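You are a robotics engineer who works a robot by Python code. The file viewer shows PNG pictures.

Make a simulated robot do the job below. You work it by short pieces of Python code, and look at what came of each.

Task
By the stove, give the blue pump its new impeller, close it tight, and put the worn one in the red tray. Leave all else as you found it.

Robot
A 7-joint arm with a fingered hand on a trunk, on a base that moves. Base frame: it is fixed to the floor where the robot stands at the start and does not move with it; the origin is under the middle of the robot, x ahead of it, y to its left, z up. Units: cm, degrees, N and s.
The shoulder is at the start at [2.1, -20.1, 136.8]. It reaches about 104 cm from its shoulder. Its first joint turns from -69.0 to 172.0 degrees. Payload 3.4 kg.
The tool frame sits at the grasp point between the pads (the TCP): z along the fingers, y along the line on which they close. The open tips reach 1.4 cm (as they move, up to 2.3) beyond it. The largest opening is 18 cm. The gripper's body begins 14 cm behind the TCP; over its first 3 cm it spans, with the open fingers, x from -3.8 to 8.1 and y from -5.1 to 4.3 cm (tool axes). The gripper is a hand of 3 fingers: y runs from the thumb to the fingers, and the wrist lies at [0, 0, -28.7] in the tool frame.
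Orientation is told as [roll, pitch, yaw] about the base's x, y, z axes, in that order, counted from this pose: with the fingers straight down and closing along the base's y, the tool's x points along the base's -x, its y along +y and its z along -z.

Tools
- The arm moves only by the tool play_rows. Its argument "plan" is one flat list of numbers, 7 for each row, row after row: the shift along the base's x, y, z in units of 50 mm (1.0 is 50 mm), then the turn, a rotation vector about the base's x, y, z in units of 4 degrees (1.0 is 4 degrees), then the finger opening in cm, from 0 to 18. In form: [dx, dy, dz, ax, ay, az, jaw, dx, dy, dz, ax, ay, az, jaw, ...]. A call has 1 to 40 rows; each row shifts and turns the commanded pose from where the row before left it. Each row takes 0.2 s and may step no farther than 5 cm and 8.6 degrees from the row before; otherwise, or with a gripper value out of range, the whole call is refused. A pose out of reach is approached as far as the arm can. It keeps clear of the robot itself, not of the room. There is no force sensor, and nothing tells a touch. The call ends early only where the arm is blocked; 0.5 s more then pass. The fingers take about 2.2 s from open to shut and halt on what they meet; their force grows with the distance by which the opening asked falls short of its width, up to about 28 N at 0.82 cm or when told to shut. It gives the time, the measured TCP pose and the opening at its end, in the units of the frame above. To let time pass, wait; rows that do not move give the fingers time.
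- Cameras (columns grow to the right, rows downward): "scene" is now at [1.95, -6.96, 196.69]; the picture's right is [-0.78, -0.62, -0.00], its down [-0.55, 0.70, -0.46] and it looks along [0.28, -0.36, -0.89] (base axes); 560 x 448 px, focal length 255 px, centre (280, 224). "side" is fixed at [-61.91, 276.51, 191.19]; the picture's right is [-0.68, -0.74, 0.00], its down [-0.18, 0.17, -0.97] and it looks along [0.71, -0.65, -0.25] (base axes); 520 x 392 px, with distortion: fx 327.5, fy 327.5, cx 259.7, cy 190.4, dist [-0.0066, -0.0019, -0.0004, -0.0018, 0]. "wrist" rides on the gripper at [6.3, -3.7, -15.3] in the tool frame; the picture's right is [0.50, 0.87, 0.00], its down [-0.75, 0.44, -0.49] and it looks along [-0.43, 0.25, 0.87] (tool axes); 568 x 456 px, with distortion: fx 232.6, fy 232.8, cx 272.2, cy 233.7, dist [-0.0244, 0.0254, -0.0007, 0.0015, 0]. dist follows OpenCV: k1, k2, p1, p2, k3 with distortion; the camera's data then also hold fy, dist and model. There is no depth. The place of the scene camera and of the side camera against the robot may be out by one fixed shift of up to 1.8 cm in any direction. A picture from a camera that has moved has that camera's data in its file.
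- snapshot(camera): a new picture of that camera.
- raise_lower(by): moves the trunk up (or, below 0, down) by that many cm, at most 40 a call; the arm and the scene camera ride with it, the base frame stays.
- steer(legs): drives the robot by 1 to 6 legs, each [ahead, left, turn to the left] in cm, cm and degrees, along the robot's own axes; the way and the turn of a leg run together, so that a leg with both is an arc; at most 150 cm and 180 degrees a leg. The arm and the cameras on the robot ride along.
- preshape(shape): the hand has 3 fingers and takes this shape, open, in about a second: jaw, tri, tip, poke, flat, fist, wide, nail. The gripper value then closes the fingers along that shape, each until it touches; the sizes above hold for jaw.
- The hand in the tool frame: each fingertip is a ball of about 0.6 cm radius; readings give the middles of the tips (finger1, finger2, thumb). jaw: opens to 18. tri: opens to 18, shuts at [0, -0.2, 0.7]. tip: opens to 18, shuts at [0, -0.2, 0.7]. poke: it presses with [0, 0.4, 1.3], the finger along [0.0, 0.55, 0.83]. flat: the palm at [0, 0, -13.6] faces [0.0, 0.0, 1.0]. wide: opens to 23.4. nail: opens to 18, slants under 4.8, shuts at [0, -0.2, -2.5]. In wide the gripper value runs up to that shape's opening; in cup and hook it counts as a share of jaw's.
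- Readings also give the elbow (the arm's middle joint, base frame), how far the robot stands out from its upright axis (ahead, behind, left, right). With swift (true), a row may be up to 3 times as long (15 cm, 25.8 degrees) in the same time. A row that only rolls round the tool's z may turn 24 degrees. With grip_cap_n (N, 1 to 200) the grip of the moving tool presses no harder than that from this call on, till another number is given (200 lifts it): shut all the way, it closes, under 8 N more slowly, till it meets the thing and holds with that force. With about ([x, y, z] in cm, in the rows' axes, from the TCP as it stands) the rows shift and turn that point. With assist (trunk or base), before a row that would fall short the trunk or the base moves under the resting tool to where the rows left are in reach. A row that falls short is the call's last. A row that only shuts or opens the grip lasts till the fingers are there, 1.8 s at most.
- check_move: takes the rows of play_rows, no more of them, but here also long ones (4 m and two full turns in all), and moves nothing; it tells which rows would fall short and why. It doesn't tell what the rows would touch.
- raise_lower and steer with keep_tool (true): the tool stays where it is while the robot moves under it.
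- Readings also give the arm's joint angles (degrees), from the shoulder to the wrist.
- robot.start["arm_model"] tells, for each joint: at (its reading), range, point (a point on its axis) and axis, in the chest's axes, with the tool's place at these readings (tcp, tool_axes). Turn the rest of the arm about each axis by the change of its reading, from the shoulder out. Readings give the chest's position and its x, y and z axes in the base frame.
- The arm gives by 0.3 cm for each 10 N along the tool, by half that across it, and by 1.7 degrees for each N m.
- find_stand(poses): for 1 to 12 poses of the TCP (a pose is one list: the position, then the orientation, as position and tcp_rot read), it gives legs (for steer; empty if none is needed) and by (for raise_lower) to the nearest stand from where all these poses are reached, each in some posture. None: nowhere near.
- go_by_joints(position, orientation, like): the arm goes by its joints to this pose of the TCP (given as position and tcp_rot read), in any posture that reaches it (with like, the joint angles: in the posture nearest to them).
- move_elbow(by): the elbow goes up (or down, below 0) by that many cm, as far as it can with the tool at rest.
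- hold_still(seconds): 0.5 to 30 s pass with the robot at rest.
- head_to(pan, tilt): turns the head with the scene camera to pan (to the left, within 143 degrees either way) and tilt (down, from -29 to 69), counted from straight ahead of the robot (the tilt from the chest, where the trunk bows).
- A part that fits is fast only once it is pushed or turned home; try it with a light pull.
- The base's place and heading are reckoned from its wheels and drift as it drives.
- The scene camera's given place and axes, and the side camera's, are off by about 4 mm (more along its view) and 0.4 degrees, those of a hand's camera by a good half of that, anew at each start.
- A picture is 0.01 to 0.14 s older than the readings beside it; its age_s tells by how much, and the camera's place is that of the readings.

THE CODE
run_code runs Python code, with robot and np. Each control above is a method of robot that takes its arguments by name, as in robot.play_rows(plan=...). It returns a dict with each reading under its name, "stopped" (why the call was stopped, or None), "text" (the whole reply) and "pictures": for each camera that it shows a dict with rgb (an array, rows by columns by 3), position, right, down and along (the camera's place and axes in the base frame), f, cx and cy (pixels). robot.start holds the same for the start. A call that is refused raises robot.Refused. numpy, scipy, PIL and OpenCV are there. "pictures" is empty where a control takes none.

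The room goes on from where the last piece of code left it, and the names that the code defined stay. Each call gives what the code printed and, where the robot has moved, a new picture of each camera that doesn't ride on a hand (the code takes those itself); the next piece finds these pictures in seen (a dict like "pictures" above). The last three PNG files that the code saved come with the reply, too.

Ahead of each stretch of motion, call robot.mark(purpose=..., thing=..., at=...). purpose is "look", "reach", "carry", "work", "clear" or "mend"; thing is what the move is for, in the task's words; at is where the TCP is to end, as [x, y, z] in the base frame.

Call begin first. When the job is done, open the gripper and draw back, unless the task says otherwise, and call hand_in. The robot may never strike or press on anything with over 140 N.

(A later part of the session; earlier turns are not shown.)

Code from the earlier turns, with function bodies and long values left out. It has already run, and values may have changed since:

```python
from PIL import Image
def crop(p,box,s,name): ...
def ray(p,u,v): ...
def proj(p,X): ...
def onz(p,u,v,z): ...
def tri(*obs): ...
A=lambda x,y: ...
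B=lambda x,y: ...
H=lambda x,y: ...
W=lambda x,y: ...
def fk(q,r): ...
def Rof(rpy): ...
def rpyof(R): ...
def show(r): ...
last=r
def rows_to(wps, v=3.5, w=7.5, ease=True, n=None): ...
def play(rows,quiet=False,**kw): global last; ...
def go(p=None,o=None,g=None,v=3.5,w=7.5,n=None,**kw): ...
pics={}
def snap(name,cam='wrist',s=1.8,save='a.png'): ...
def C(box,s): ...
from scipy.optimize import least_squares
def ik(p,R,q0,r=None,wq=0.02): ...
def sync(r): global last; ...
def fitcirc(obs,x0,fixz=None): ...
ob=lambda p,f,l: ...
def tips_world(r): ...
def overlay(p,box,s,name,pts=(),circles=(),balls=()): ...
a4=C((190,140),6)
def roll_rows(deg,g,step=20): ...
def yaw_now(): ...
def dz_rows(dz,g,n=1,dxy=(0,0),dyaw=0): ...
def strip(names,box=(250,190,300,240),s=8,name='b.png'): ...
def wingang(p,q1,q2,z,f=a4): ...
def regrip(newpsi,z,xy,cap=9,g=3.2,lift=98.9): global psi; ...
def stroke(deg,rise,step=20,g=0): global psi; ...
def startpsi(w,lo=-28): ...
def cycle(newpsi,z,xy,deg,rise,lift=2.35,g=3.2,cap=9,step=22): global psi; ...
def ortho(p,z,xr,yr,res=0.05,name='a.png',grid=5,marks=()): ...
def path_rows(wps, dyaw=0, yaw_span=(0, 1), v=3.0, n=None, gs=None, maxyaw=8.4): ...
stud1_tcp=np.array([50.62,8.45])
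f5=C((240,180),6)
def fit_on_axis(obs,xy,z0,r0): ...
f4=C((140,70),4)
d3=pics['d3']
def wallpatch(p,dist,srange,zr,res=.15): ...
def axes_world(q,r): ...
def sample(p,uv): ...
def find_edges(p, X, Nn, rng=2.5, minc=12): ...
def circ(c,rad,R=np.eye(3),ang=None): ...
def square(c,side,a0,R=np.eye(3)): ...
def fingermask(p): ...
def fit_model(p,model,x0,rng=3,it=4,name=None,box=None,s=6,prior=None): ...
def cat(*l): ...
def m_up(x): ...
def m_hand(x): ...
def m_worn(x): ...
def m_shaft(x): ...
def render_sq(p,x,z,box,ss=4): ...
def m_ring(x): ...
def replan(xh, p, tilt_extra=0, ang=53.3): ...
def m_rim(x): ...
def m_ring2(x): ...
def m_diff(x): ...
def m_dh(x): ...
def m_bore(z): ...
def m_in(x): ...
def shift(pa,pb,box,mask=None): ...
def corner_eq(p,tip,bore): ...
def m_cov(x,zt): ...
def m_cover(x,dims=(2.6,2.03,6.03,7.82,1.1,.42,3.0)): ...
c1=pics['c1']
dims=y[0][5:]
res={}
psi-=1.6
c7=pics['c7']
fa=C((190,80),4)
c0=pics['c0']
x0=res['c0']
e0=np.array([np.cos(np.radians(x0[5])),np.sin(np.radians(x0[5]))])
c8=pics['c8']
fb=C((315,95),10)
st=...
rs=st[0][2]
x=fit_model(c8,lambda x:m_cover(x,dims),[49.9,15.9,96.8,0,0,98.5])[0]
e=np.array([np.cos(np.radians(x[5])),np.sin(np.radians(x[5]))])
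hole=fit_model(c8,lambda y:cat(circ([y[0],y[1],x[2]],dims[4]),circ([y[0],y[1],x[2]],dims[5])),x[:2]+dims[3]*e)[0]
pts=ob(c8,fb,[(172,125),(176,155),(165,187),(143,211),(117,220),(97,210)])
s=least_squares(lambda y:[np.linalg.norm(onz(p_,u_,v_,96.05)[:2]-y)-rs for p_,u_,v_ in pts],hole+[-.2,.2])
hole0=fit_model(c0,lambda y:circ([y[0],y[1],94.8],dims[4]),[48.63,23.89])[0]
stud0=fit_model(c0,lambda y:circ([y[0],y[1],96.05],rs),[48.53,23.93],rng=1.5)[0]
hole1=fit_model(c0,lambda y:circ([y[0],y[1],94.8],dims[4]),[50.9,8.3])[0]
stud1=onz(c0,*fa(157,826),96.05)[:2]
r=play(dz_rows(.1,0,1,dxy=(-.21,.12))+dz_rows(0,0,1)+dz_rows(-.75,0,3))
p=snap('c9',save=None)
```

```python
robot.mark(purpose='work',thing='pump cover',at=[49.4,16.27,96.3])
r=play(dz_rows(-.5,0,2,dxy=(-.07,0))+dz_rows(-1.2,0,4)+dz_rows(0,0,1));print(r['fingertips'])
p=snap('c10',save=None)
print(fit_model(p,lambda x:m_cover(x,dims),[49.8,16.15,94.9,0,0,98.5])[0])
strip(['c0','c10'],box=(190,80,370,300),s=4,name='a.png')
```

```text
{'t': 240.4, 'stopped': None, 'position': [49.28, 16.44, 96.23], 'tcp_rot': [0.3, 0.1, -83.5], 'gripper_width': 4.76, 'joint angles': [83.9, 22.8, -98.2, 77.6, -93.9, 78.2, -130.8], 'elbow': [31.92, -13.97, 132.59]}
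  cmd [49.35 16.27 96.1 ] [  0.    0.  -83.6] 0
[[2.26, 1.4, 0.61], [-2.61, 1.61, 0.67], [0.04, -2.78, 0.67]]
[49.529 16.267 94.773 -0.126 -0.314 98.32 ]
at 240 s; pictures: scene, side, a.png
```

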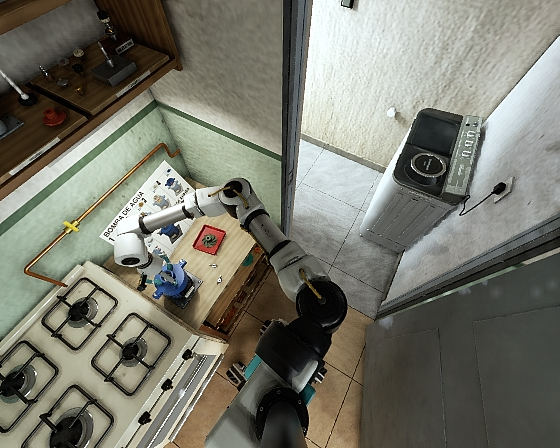

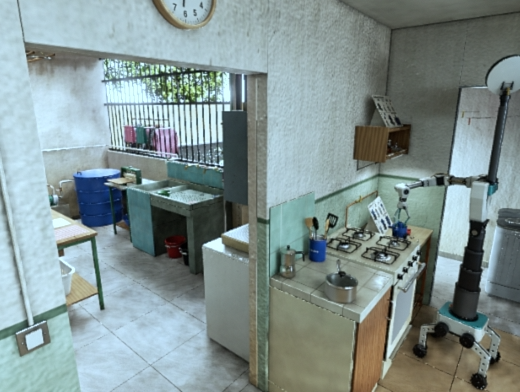

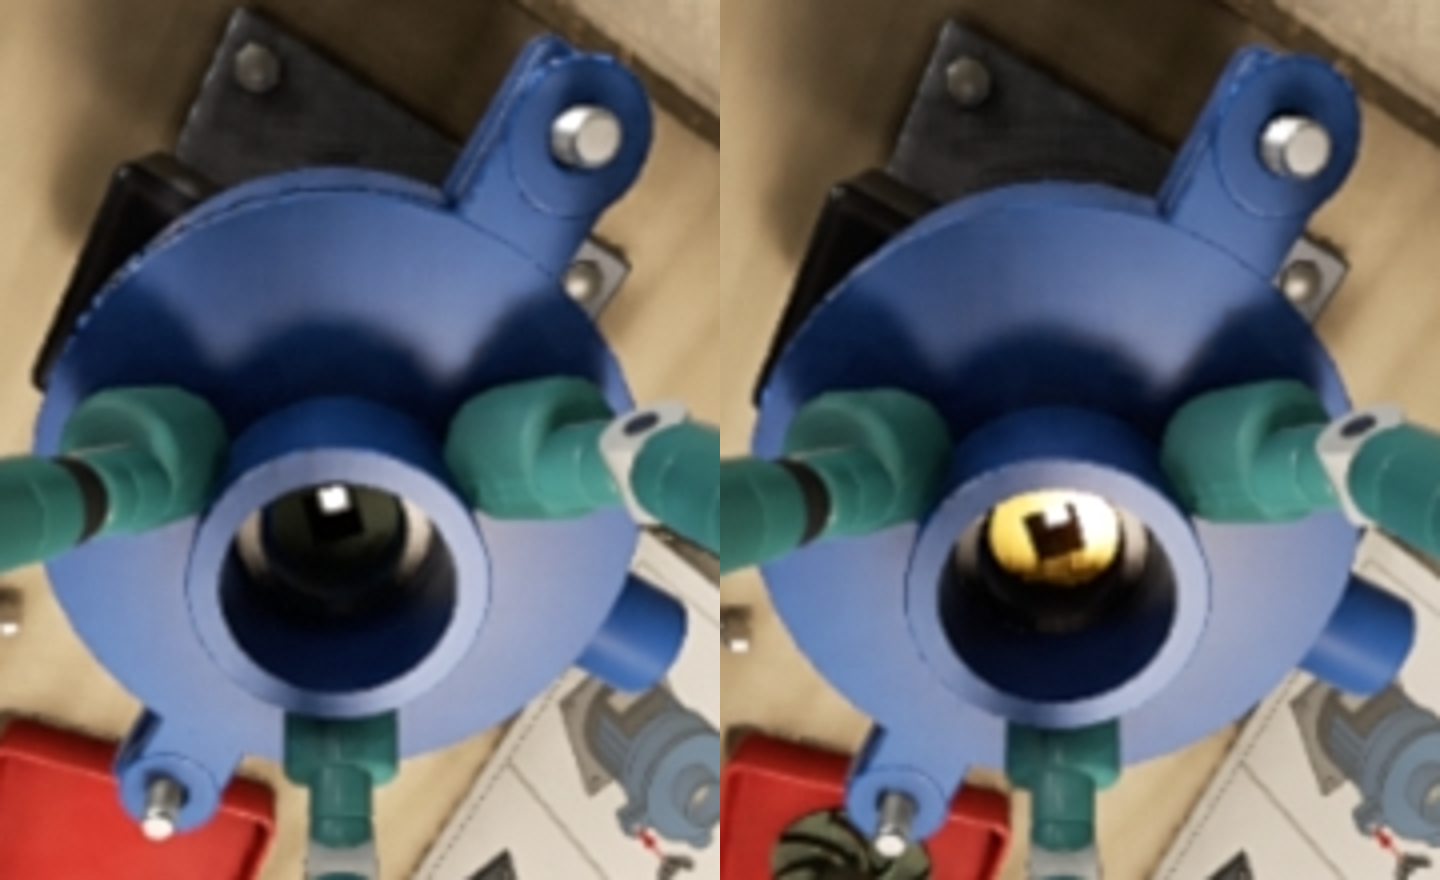

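```python
r=play(dz_rows(-.5,0,2,dxy=(.03,-.06))+dz_rows(0,0,1));snap('c11',save=None)
robot.mark(purpose='clear',thing='pump cover',at=[49.4,16.2,101])
play(dz_rows(.6,0,2)+[[0,0,0,0,0,0,7.0]],quiet=True);print(last['gripper_width'])
f18=lambda x,y:(x/1.8-.22,y/1.8-.22)
wa=wingang(d3,(583,193),(697,150),81.95,f18);print(wa)
robot.mark(purpose='reach',thing='first wing nut',at=[45,0,81.5])
tp=(wa[0]-250)%60+250+5;print(tp)
d=tp-psi
play(path_rows([[49.4,16.2,100.3]],v=2.2),quiet=True);snap('c12',save=None)
rows=path_rows([[47.5,9,101.3],[44.8,0.3,98],[44.8,-0.3,92],[45.03,0,85]],dyaw=d,yaw_span=(0,.5),v=3.3,gs=([0,.5,1],[7,3.4,3.4]))
r=play(rows);psi+=d
p=snap('m0',save=None);overlay(p,(190,140,370,300),6,'a.png',pts=[[45.05,0,81.05]]);strip(['w29','c12'],box=(190,80,370,300),s=4,name='b.png')
```

```text
{'t': 241.1, 'stopped': None, 'position': [49.3, 16.48, 96.2], 'tcp_rot': [0.5, 0.0, -83.5], 'gripper_width': 4.77, 'joint angles': [83.8, 22.7, -98.2, 77.4, -94.1, 78.1, -130.8], 'elbow': [32.08, -13.59, 132.5]}
  cmd [49.38 16.21 95.6 ] [  0.    0.  -83.6] 0
7.14
(np.float64(37.1), array([44.94,  0.05, 81.95]), np.float64(3.64))
282.1
{'t': 247.3, 'stopped': None, 'position': [45.08, 0.09, 84.96], 'tcp_rot': [-0.1, -0.1, -77.6], 'gripper_width': 3.39, 'joint angles': [75.7, 42.3, -102.5, 85.9, -100.3, 67.4, -145.2], 'elbow': [25.17, -25.46, 128.48]}
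  cmd [45.03  0.   85.  ] [  0.    0.  -77.9] 3.4
at 247 s; pictures: scene, side, a.png, b.png
```

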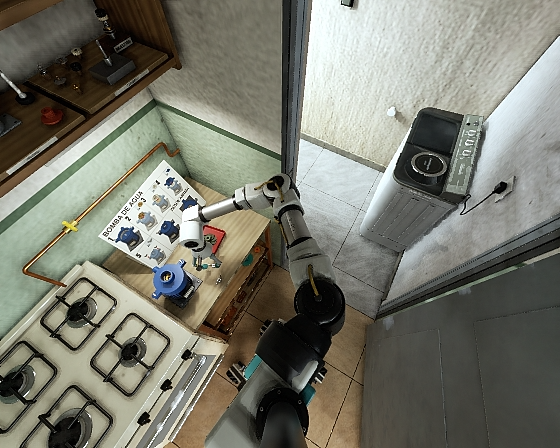

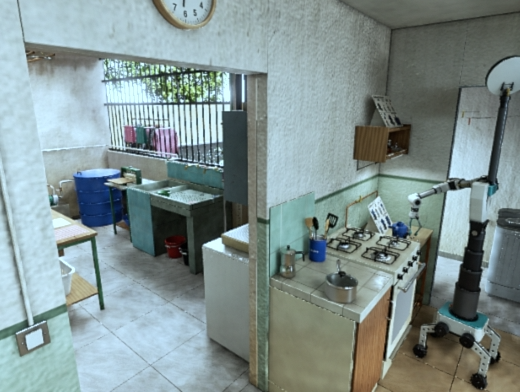

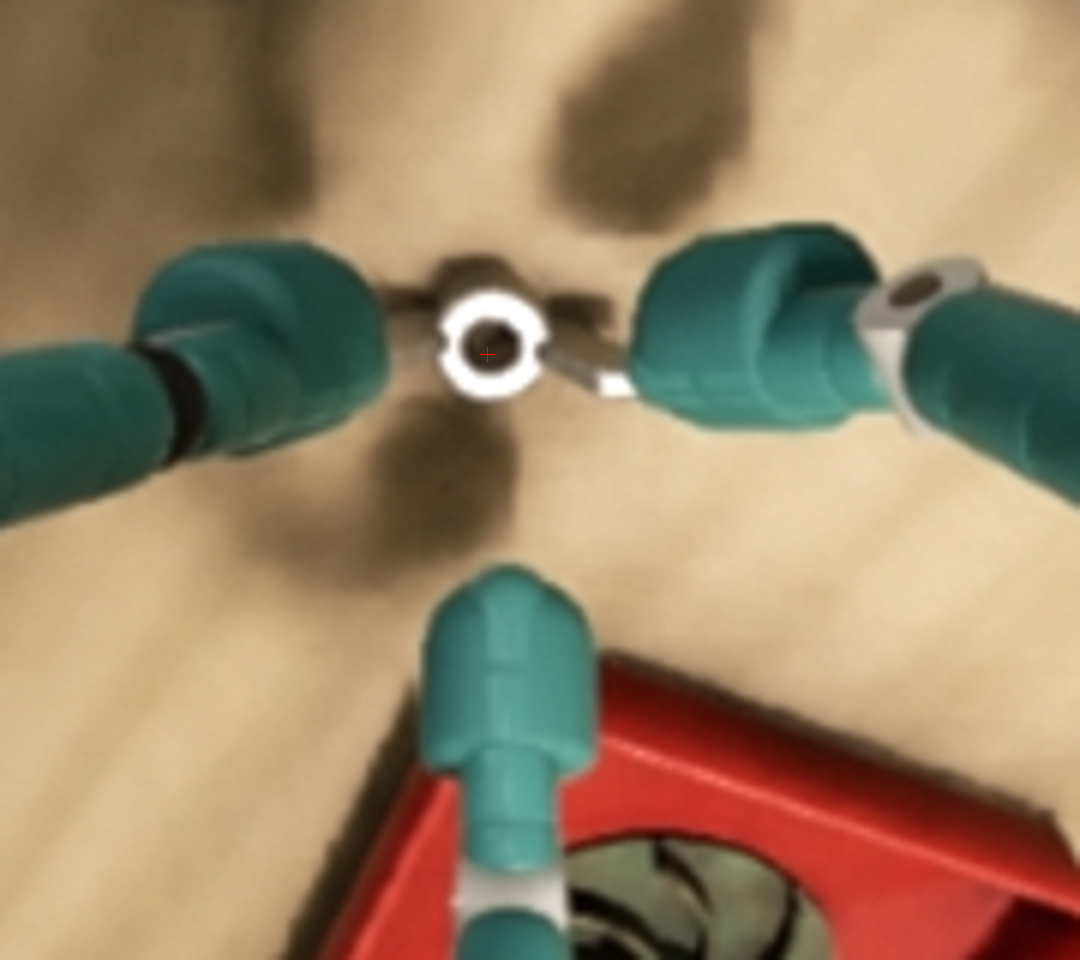

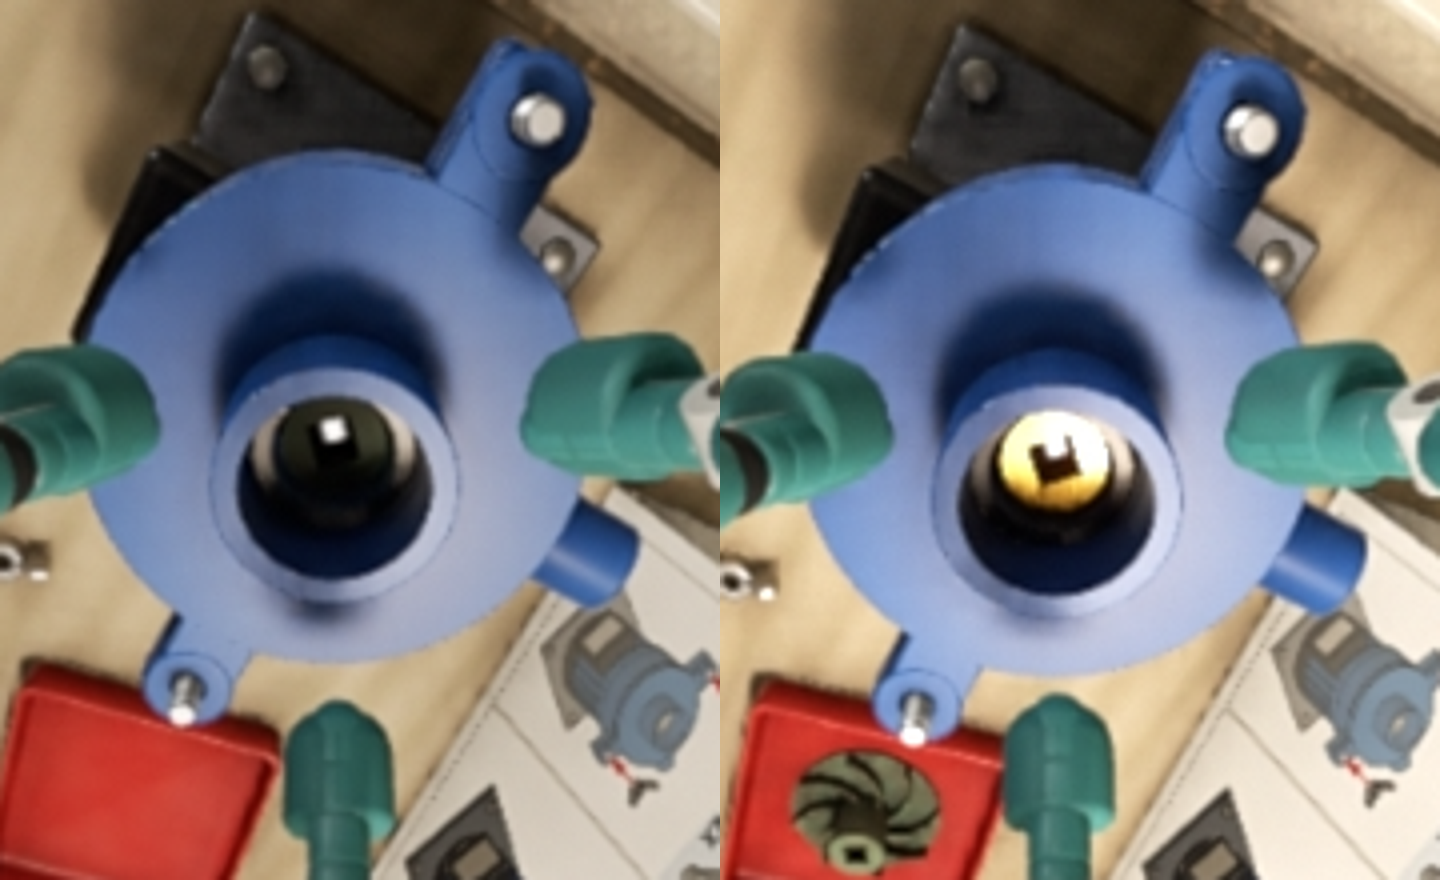

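```python
print(onz(pics['m0'],*a4(493,345),81.1))
play(path_rows([[45.03,0.05,81.55]],dyaw=-3,v=1.5,gs=([0,1],[3.3,3.2])),quiet=True);psi-=3
r=play([[0,0,0,0,0,0,0]],grip_cap_n=9);print(r['fingertips'])
snap('m1',save=None)
robot.mark(purpose='carry',thing='first wing nut',at=[50.6,8.45,96.8])
d=304-psi
rows=path_rows([[44.9,-.2,86],[44.9,-.2,95],[46.5,2.5,100.3],[50.3,8,100.8],[50.6,8.45,100]],dyaw=d,yaw_span=(.2,.9),v=3.2)
r=play(rows);psi+=d;print(r['fingertips'])
p=snap('m2',save=None);overlay(p,(220,150,330,260),9,'a.png',pts=[[*stud1_tcp,96.05]]);strip(['m1','m2','w17'],box=(240,180,310,250),s=6)
```

```text
[45.004  0.175 81.1  ]
{'t': 250.0, 'stopped': None, 'position': [45.02, 0.16, 81.39], 'tcp_rot': [0.1, 0.1, -80.5], 'gripper_width': 1.4, 'joint angles': [72.9, 40.6, -103.7, 82.4, -101.3, 63.8, -143.1], 'elbow': [25.08, -24.75, 127.11]}
  cmd [45.03  0.05 81.55] [  0.    0.  -80.9] 0
[[1.29, 0.76, 0.66], [-1.28, 0.85, 0.7], [0.02, -1.27, 0.73]]
{'t': 252.7, 'stopped': None, 'position': [50.63, 8.36, 99.72], 'tcp_rot': [0.1, -0.2, -55.8], 'gripper_width': 1.39, 'joint angles': [86.7, 32.4, -97.0, 81.0, -92.0, 80.8, -165.1], 'elbow': [29.68, -19.78, 134.48]}
  cmd [ 50.6    8.45 100.  ] [  0.   0. -56.] 0.0
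[[0.95, 0.56, 0.66], [-1.21, 0.73, 0.65], [-0.01, -0.97, 0.55]]
at 253 s; pictures: scene, side, a.png, b.png
```

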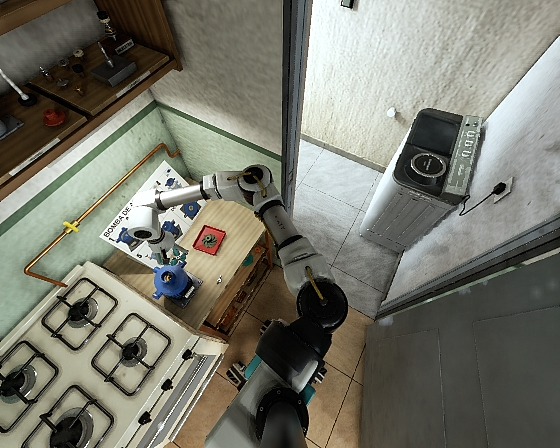

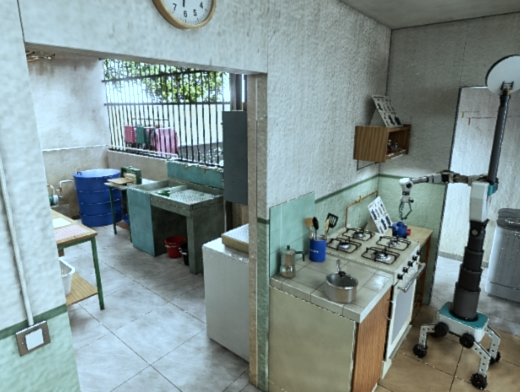

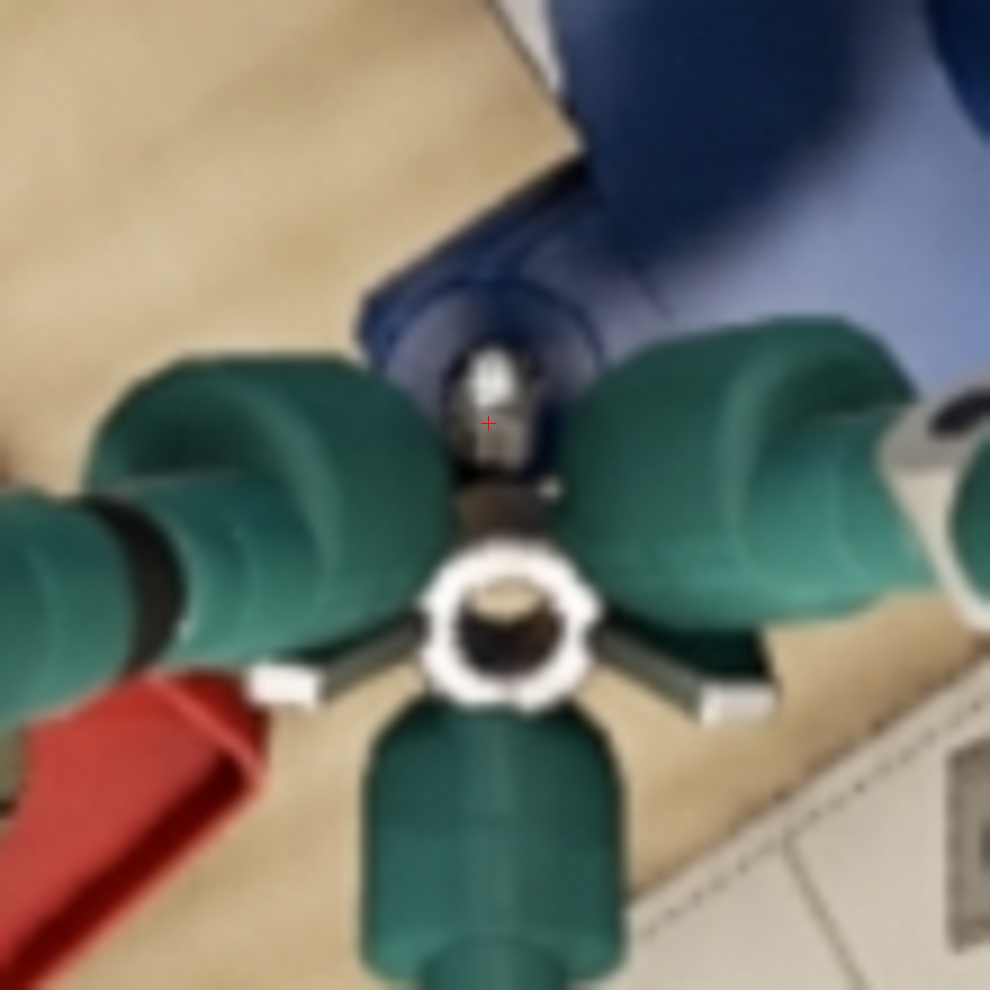

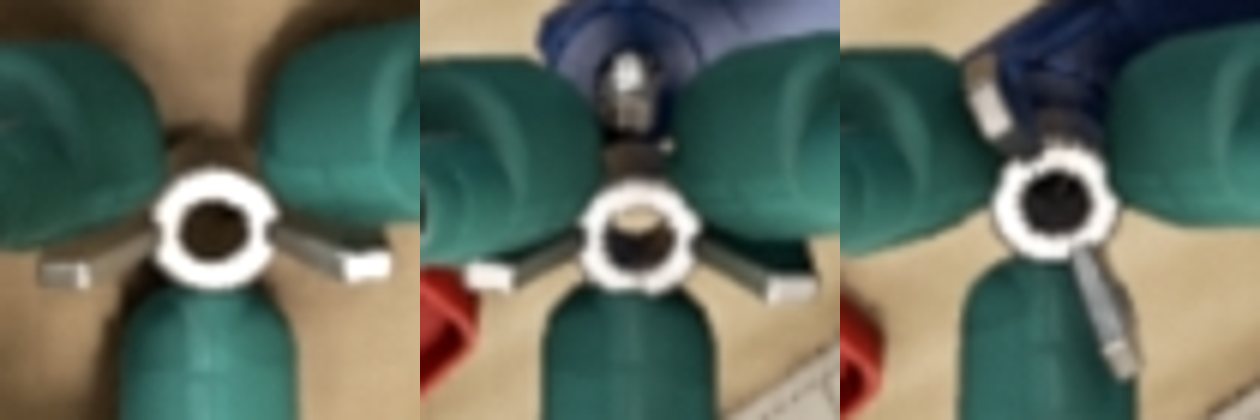

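```python
def m_hub(z): return lambda x:cat(circ([x[0],x[1],z],x[2],ang=np.arange(0,360,6)),circ([x[0],x[1],z],x[3],ang=np.arange(0,360,10)))
def hubfit(k,z,uv):
    p=pics[k];return fit_model(p,m_hub(z),[*onz(p,*uv,z)[:2],.76,.42],rng=1.8)[0]
m1,m2=pics['m1'],pics['m2']
print('m0',hubfit('m0',81.05,a4(493,345)),'m1',hubfit('m1',81.05,(275.2,217.7)),m1['position'],m1['tcp'])
# hub top height from views of the standing nut
print(tri((d3,*f18(631,172)),(pics['i3'],*f18(196,139)),(pics['m0'],*a4(493,345)),(pics['w27'],*C((140,90),4)(594,800))))
zt=m2['position'][2]-(m1['position'][2]-81.05)
h=hubfit('m2',zt,(276,219));print('nut',h,zt)
f9=C((220,150),9)
print('stud',onz(m2,*f9(493,440),96.05))
ear=fit_model(m2,lambda y:circ([y[0],y[1],94.78],dims[4]),[50.7,8.35],rng=2.5,name='a.png',box=(255,172,295,232),s=16)[0];print('ear',ear)
print(wingang(m1,(65,275),(367,266),81.97,f5),wingang(m2,(70,276),(372,290),zt+.92,f5))
g=np.clip(m2['rgb'][185:210,262:287].astype(float)*1.8,0,255).astype(np.uint8);crop(g,(0,0,25,25),28,'b.png')
```

```text
m0 [45.015  0.134  0.814  0.438] m1 [45.495  0.018  0.808  0.446] [40.45  5.75 96.85] [45.02  0.16 81.39]
(array([44.92,  0.11, 81.08]), [0.04, 0.26, 0.11, 0.2])
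nut [51.207  8.333  0.775  0.471] 99.32000000000001
stud [50.791  8.421 96.05 ]
ear [50.843  8.525]
(np.float64(41.3), array([45.55, -0.04, 81.97]), np.float64(3.63)) (np.float64(61.2), array([ 51.34,   8.29, 100.24]), np.float64(3.65))
at 253 s; pictures: a.png, b.png
```

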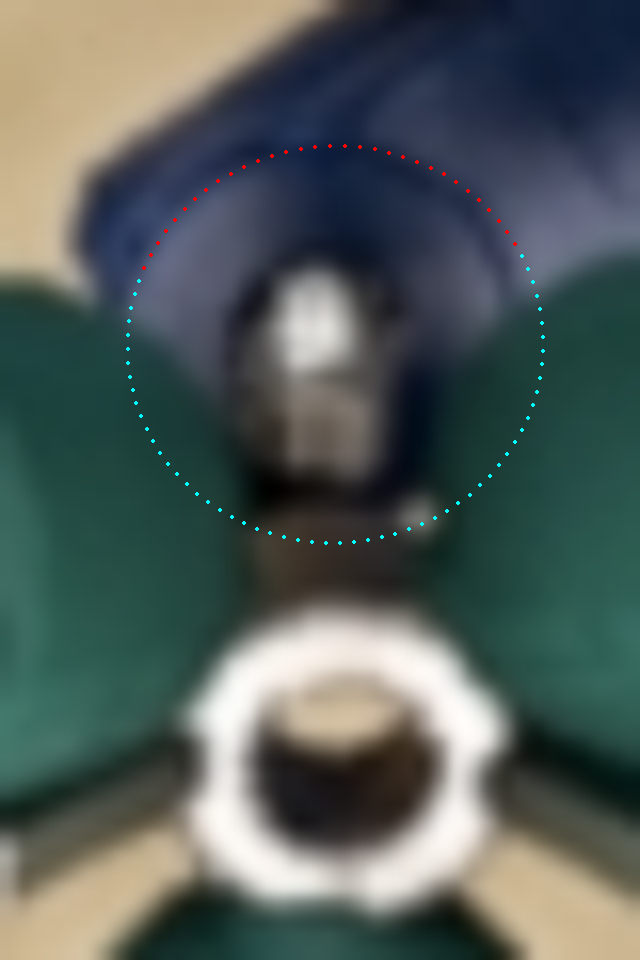

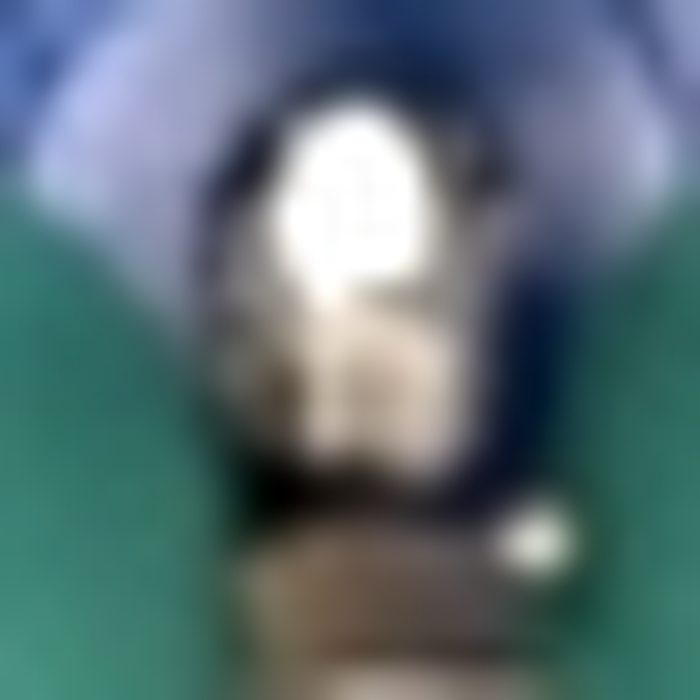

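```python
robot.mark(purpose='work',thing='first wing nut onto the near stud',at=[50.2,8.53,97.0])
r=play(dz_rows(-1.2,0,2,dxy=(-.39,.08))+dz_rows(-.6,0,1)+dz_rows(-.85,0,4)+dz_rows(0,0,1));print(r['fingertips'])
p=snap('m3',save=None);overlay(p,(220,150,330,260),9,'a.png')
print(p['position'][2]-m2['position'][2])
```

```text
{'t': 254.4, 'stopped': None, 'position': [50.12, 8.63, 97.44], 'tcp_rot': [0.2, -0.2, -55.8], 'gripper_width': 1.39, 'joint angles': [84.7, 32.2, -97.7, 81.0, -93.5, 78.8, -164.4], 'elbow': [29.57, -19.8, 133.42]}
  cmd [50.21  8.53 97.35] [  0.   0. -56.] 0
[[0.95, 0.56, 0.66], [-1.21, 0.73, 0.65], [-0.01, -0.97, 0.55]]
-2.5799999999999983
at 254 s; pictures: scene, side, a.png
```

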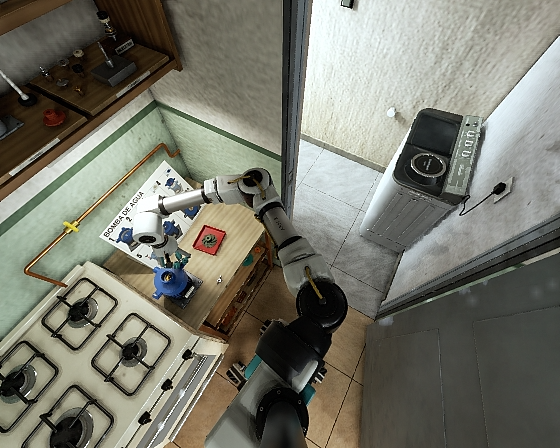

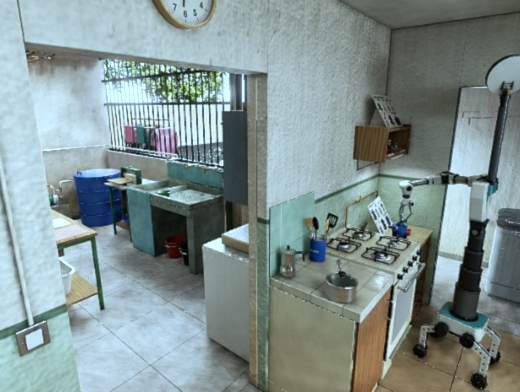

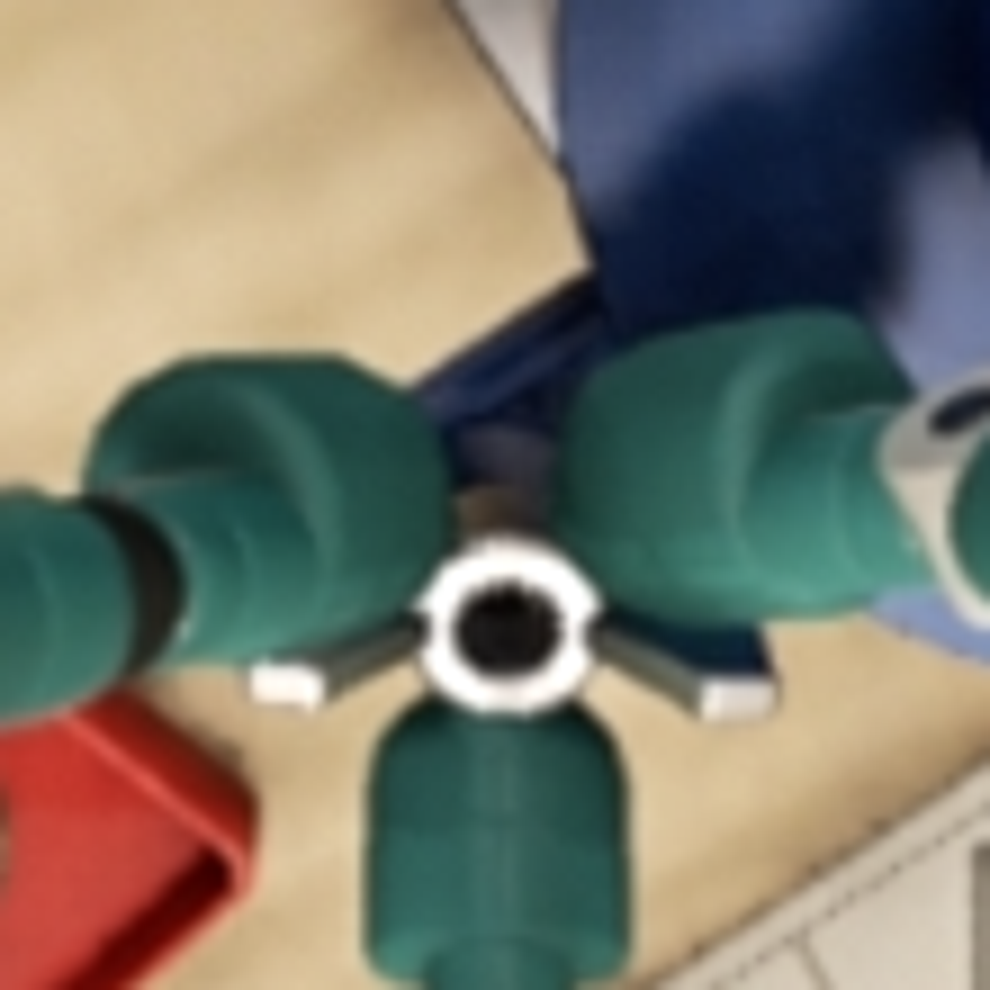

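```python
r=play(dz_rows(-.5,0,3)+dz_rows(0,0,1));print(r['fingertips'])
p=snap('m4',save=None);strip(['m3','m4','s20','g19'],box=(255,195,295,240),s=8,name='a.png')
print(shift(pics['m3'],p,(278,155,300,183)))
```

```text
{'t': 255.3, 'stopped': None, 'position': [50.19, 8.51, 97.29], 'tcp_rot': [0.3, -0.2, -55.8], 'gripper_width': 1.41, 'joint angles': [84.5, 32.2, -97.7, 80.9, -93.7, 78.5, -164.5], 'elbow': [29.68, -19.57, 133.17]}
  cmd [50.21  8.53 96.85] [  0.   0. -56.] 0
[[1.08, 0.59, 0.71], [-1.11, 0.64, 0.77], [-0.01, -0.97, 0.55]]
[0.05 0.45]
at 255 s; pictures: scene, side, a.png
```

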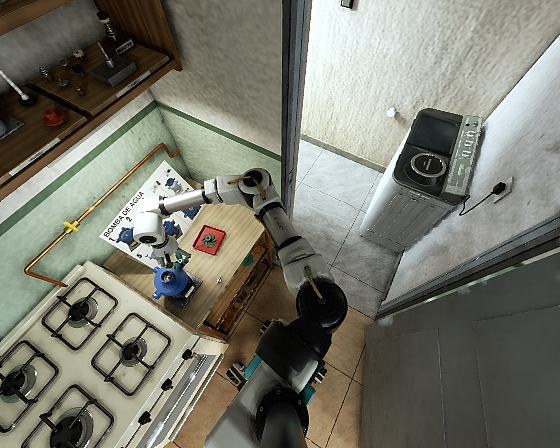

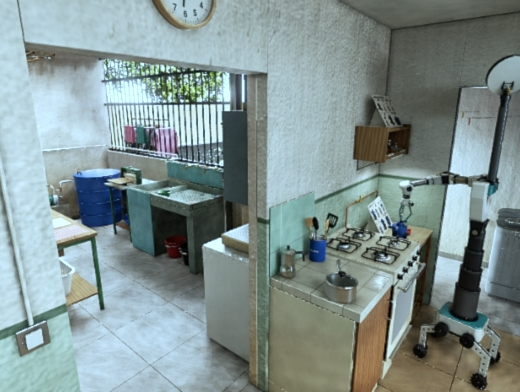

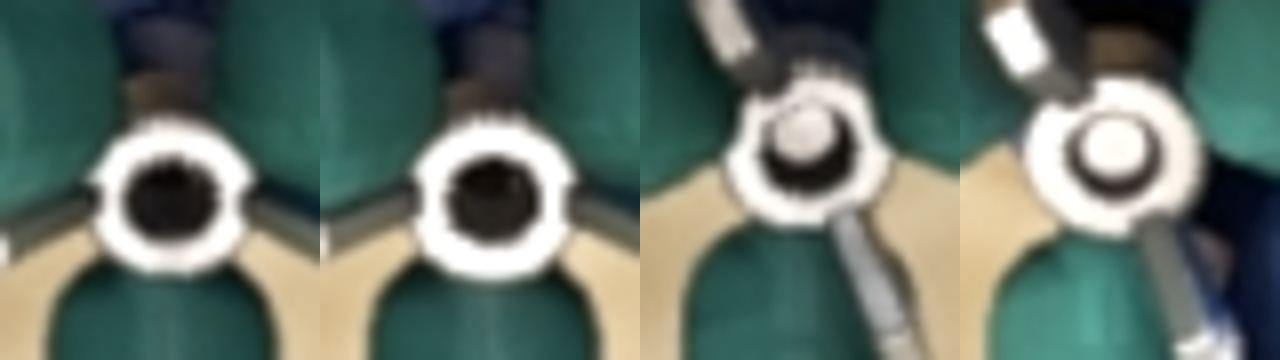

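```python
w17=pics['w17'];m4=pics['m4']
strip(['w17','m4'],box=(240,130,380,250),s=5,name='a.png')
for nm,box,z in(('ear edge',(262,172,285,190),93.5),('cover edge',(274,140,292,170),94.7),('plate edge',(258,140,278,160),80.3),('tray',(228,225,252,255),81.7),('neck',(325,140,345,185),97.7)):
    best=[]
    a_=w17['rgb'].astype(np.float32)
    # resample both pictures on the feature's plane and register them there
    cu=np.array([(box[0]+box[2])/2,(box[1]+box[3])/2]);c_=onz(w17,*cu,z);hw=(box[2]-box[0])/2*(w17['position'][2]-z)/232
    v,u=np.mgrid[box[1]:box[3],box[0]:box[2]];Xs=np.array([onz(w17,a,b,z) for a,b in zip(u.ravel(),v.ravel())]);A_=a_[v.ravel(),u.ravel()]
    s=least_squares(lambda x:np.r_[(x[2]*sample(m4,proj(m4,Xs+[x[0],x[1],0]))-A_).ravel()],[.01,.01,1],loss='soft_l1',f_scale=8,x_scale=[.1,.1,.1])
    Hs=s.jac.T@s.jac;w_,V=np.linalg.eigh(Hs[:2,:2]);print(nm,s.x[:2],'well fixed along',V[:,1],'shift',(s.x[:2]@V[:,1]).round(3),'ratio',(w_[1]/w_[0]).round(1))
print('nut then',hubfit('w17',96.87,(275.5,213.4)),'now',hubfit('m4',96.87,(276,219.5)),w17['position'],m4['position'])
```

```text
ear edge [-0.086  0.166] well fixed along [-0.984 -0.176] shift 0.055 ratio 12.5
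cover edge [-0.294  0.171] well fixed along [0.119 0.993] shift 0.135 ratio 9.6
plate edge [0.042 0.126] well fixed along [-0.19   0.982] shift 0.116 ratio 11.4
tray [-0.081  0.136] well fixed along [0.641 0.767] shift 0.053 ratio 1.8
neck [-0.334  0.129] well fixed along [-0.122  0.993] shift 0.169 ratio 6.2
nut then [50.829  8.637  0.772  0.462] now [50.546  8.726  0.792  0.458] [ 44.    11.61 113.06] [ 43.46  11.78 112.41]
at 255 s; pictures: a.png
```

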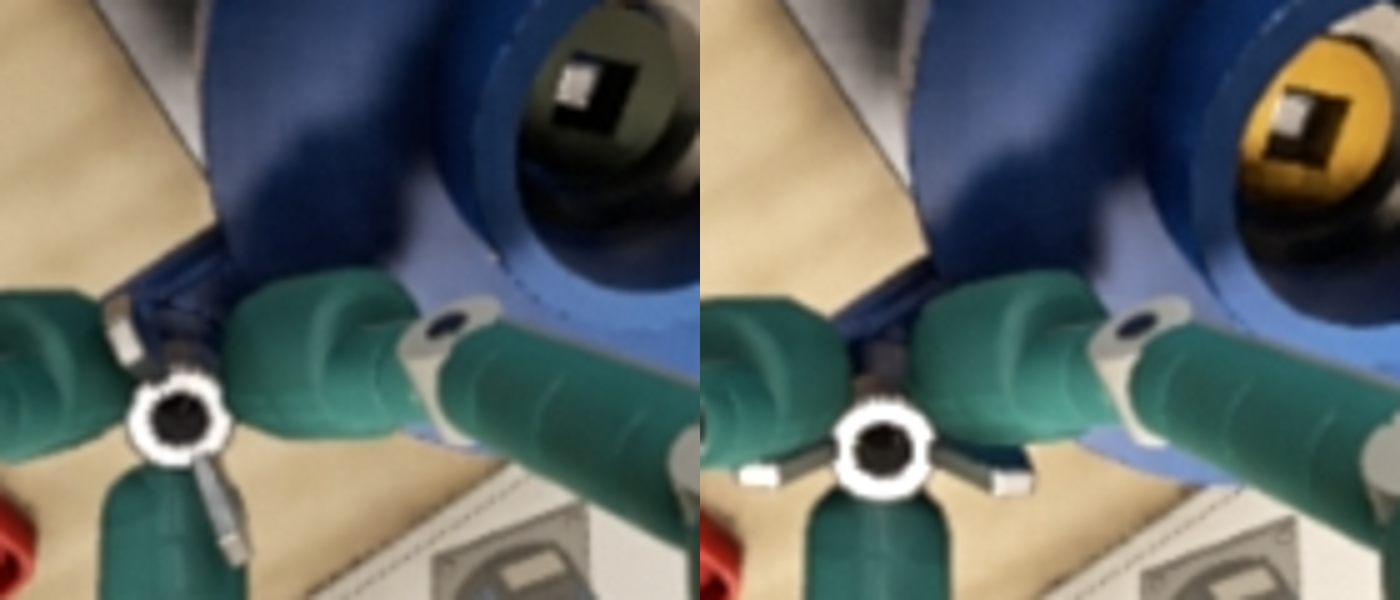

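```python
robot.mark(purpose='mend',thing='first wing nut',at=[50.37,8.54,96.9])
r=play(dz_rows(.8,0,2)+dz_rows(0,0,1,dxy=(.17,.02))+dz_rows(0,0,1)+dz_rows(-.65,0,4)+dz_rows(0,0,1));print(r['fingertips'])
p=snap('m5',save=None);strip(['m4','m5','s20'],box=(255,195,295,240),s=9,name='a.png')
print(shift(pics['m3'],p,(278,155,300,183)),p['position'])
```

```text
{'t': 257.2, 'stopped': None, 'position': [50.4, 8.69, 97.2], 'tcp_rot': [0.3, -0.3, -55.9], 'gripper_width': 1.34, 'joint angles': [86.1, 31.8, -99.3, 80.8, -92.2, 78.0, -164.5], 'elbow': [29.9, -19.53, 133.51]}
  cmd [50.38  8.55 97.  ] [  0.   0. -56.] 0
[[0.99, 0.53, 0.7], [-1.14, 0.71, 0.63], [0.06, -0.97, 0.68]]
[-1.12  2.03] [ 43.64  11.8  112.53]
at 257 s; pictures: scene, side, a.png
```

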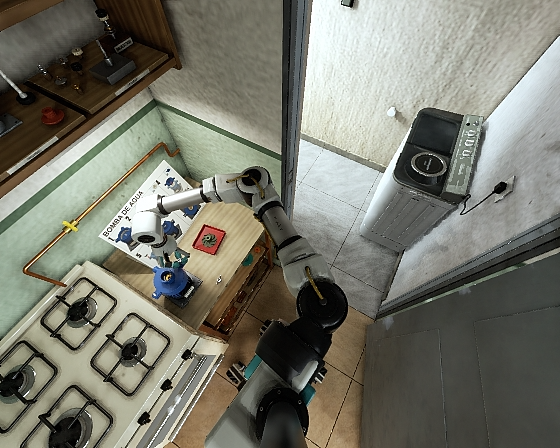

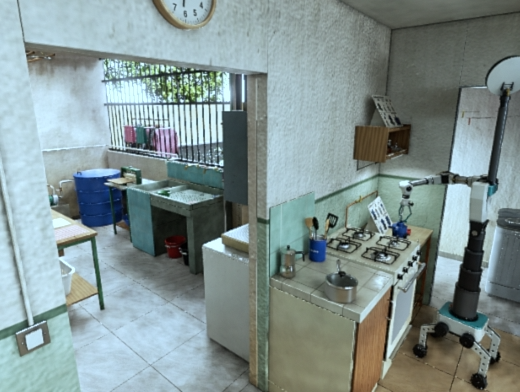

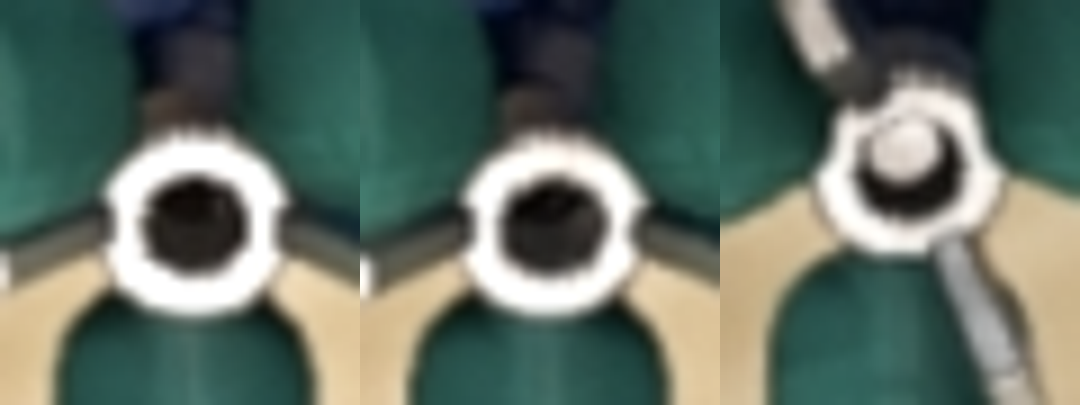

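```python
def enh(names,centres,half=11,s=16,gain=3.5,name='a.png'):
    im=Image.new('RGB',(2*half*s*len(names),2*half*s))
    for i,(k,c) in enumerate(zip(names,centres)):
        g=np.clip(pics[k]['rgb'][c[1]-half:c[1]+half,c[0]-half:c[0]+half].astype(float)*gain,0,255).astype(np.uint8)
        im.paste(Image.fromarray(g).resize((2*half*s,)*2,Image.BICUBIC),(2*half*s*i,0))
    im.save(name)
enh(['w17','m3','m4','m5'],[(276,214),(276,220),(276,220),(276,220)])
def reg(pa,pb,box,z):
    v,u=np.mgrid[box[1]:box[3],box[0]:box[2]];Xs=np.array([onz(pa,a,b,z) for a,b in zip(u.ravel(),v.ravel())]);A_=pa['rgb'].astype(float)[v.ravel(),u.ravel()]
    s=least_squares(lambda x:(x[2]*sample(pb,proj(pb,Xs+[x[0],x[1],0]))-A_).ravel(),[.01,.01,1],loss='soft_l1',f_scale=8,x_scale=[.1,.1,.1])
    return s.x[:2],s.jac.T@s.jac
for k in('m2','m3','m4','m5'):
    p=pics[k];o=[]
    for nm,box,z in(('ear edge',(262,172,285,190),93.5),('plate edge',(258,140,278,160),80.3),('tray',(228,225,252,255),81.7)):
        o.append(reg(w17,p,box,z)[0])
    g=p['rgb'][120:175,335:385].astype(float).min(2);tp_=proj(p,[49.6,16.25,93.85])[0].round().astype(int)
    g=p['rgb'][tp_[1]-8:tp_[1]+9,tp_[0]-8:tp_[0]+9].astype(float).min(2);vv,uu=np.nonzero(g>.72*g.max())
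    print(k,np.round(o,2).tolist(),'tip',onz(p,uu.mean()+tp_[0]-8,vv.mean()+tp_[1]-8,93.85)[:2],'nut',hubfit(k,96.9 if k!='m2' else 99.32,(276,219.5))[:2],p['position'],p['tcp'])
for k,z,uv in(('w17',97.0,(275.5,213.4)),('s20',96.47,(275.5,213)),('w16',96.25,(276,216)),('w14',96.17,(274,214.5))):
    p=pics[k];tp_=proj(p,[49.6,16.2,93.85])[0].round().astype(int)
    g=p['rgb'][tp_[1]-8:tp_[1]+9,tp_[0]-8:tp_[0]+9].astype(float).min(2);vv,uu=np.nonzero(g>.72*g.max())
    t_=onz(p,uu.mean()+tp_[0]-8,vv.mean()+tp_[1]-8,93.85)[:2];n_=hubfit(k,z,uv)[:2];print(k,'tip',t_,'nut',n_,'nut-tip',n_-t_)
strip(['m4','m5'],box=(240,130,380,250),s=5,name='b.png')
```

```text
m2 [[0.05, 0.05], [-0.26, -0.05], [0.16, -0.15]] tip [49.56  16.077] nut [51.206  8.333] [ 44.09  11.45 115.12] [50.63  8.36 99.72]
m3 [[0.05, 0.02], [0.13, -0.02], [0.09, 0.0]] tip [49.537 16.05 ] nut [50.744  8.553] [ 43.62  11.66 112.54] [50.12  8.63 97.44]
m4 [[-0.09, 0.17], [0.04, 0.13], [-0.08, 0.14]] tip [49.415 16.18 ] nut [50.533  8.732] [ 43.46  11.78 112.41] [50.19  8.51 97.29]
m5 [[-0.03, 0.08], [0.15, 0.06], [0.02, 0.05]] tip [49.461 16.139] nut [50.778  8.703] [ 43.64  11.8  112.53] [50.4   8.69 97.2 ]
w17 tip [49.524 16.111] nut [50.773  8.661] nut-tip [ 1.249 -7.45 ]
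s20 tip [49.485 16.203] nut [50.821  8.541] nut-tip [ 1.336 -7.662]
w16 tip [49.482 16.212] nut [50.762  8.513] nut-tip [ 1.279 -7.699]
w14 tip [49.482 16.139] nut [50.693  8.489] nut-tip [ 1.212 -7.65 ]
at 257 s; pictures: a.png, b.png
```

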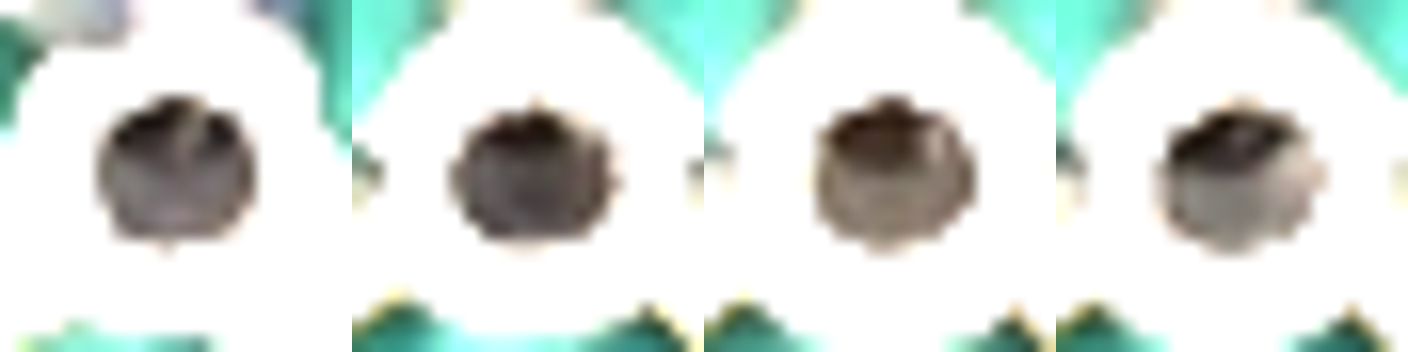

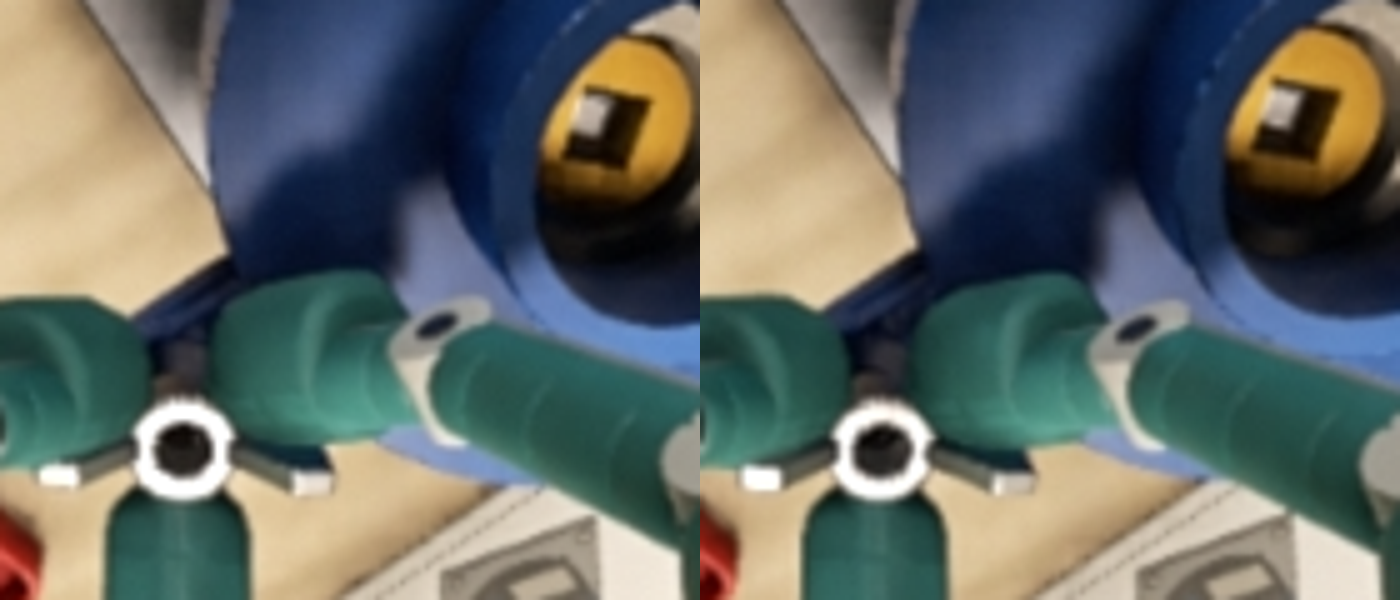

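```python
def tip_xy(p,guess=(49.55,16.2)):
    tp_=proj(p,[*guess,93.85])[0].round().astype(int)
    g=p['rgb'][tp_[1]-8:tp_[1]+9,tp_[0]-8:tp_[0]+9].astype(float).min(2);vv,uu=np.nonzero(g>.72*g.max())
    return onz(p,uu.mean()+tp_[0]-8,vv.mean()+tp_[1]-8,93.85)[:2]
r=play(dz_rows(.65,0,2)+dz_rows(0,0,1,dxy=(-.06,-.22))+dz_rows(0,0,1)+dz_rows(-.75,0,4)+dz_rows(0,0,1));print(r['fingertips'])
p=snap('m6',save=None);strip(['m5','m6','s20'],box=(255,195,295,240),s=9,name='a.png')
z=(p['position'][2]-15.35+r['position'][2])/2-.37
print(z,hubfit('m6',z,(276,219.5))[:2]-tip_xy(p),p['position'])
```

```text
{'t': 259.2, 'stopped': None, 'position': [50.27, 8.36, 96.8], 'tcp_rot': [0.2, -0.3, -55.9], 'gripper_width': 1.35, 'joint angles': [85.8, 32.1, -99.4, 80.9, -92.4, 77.7, -164.7], 'elbow': [30.04, -19.54, 133.5]}
  cmd [50.32  8.33 96.9 ] [  0.   0. -56.] 0
[[1.06, 0.67, 0.71], [-1.14, 0.73, 0.58], [0.06, -0.97, 0.68]]
96.41 [ 1.325 -7.703] [ 43.58  11.54 112.11]
at 259 s; pictures: scene, side, a.png
```

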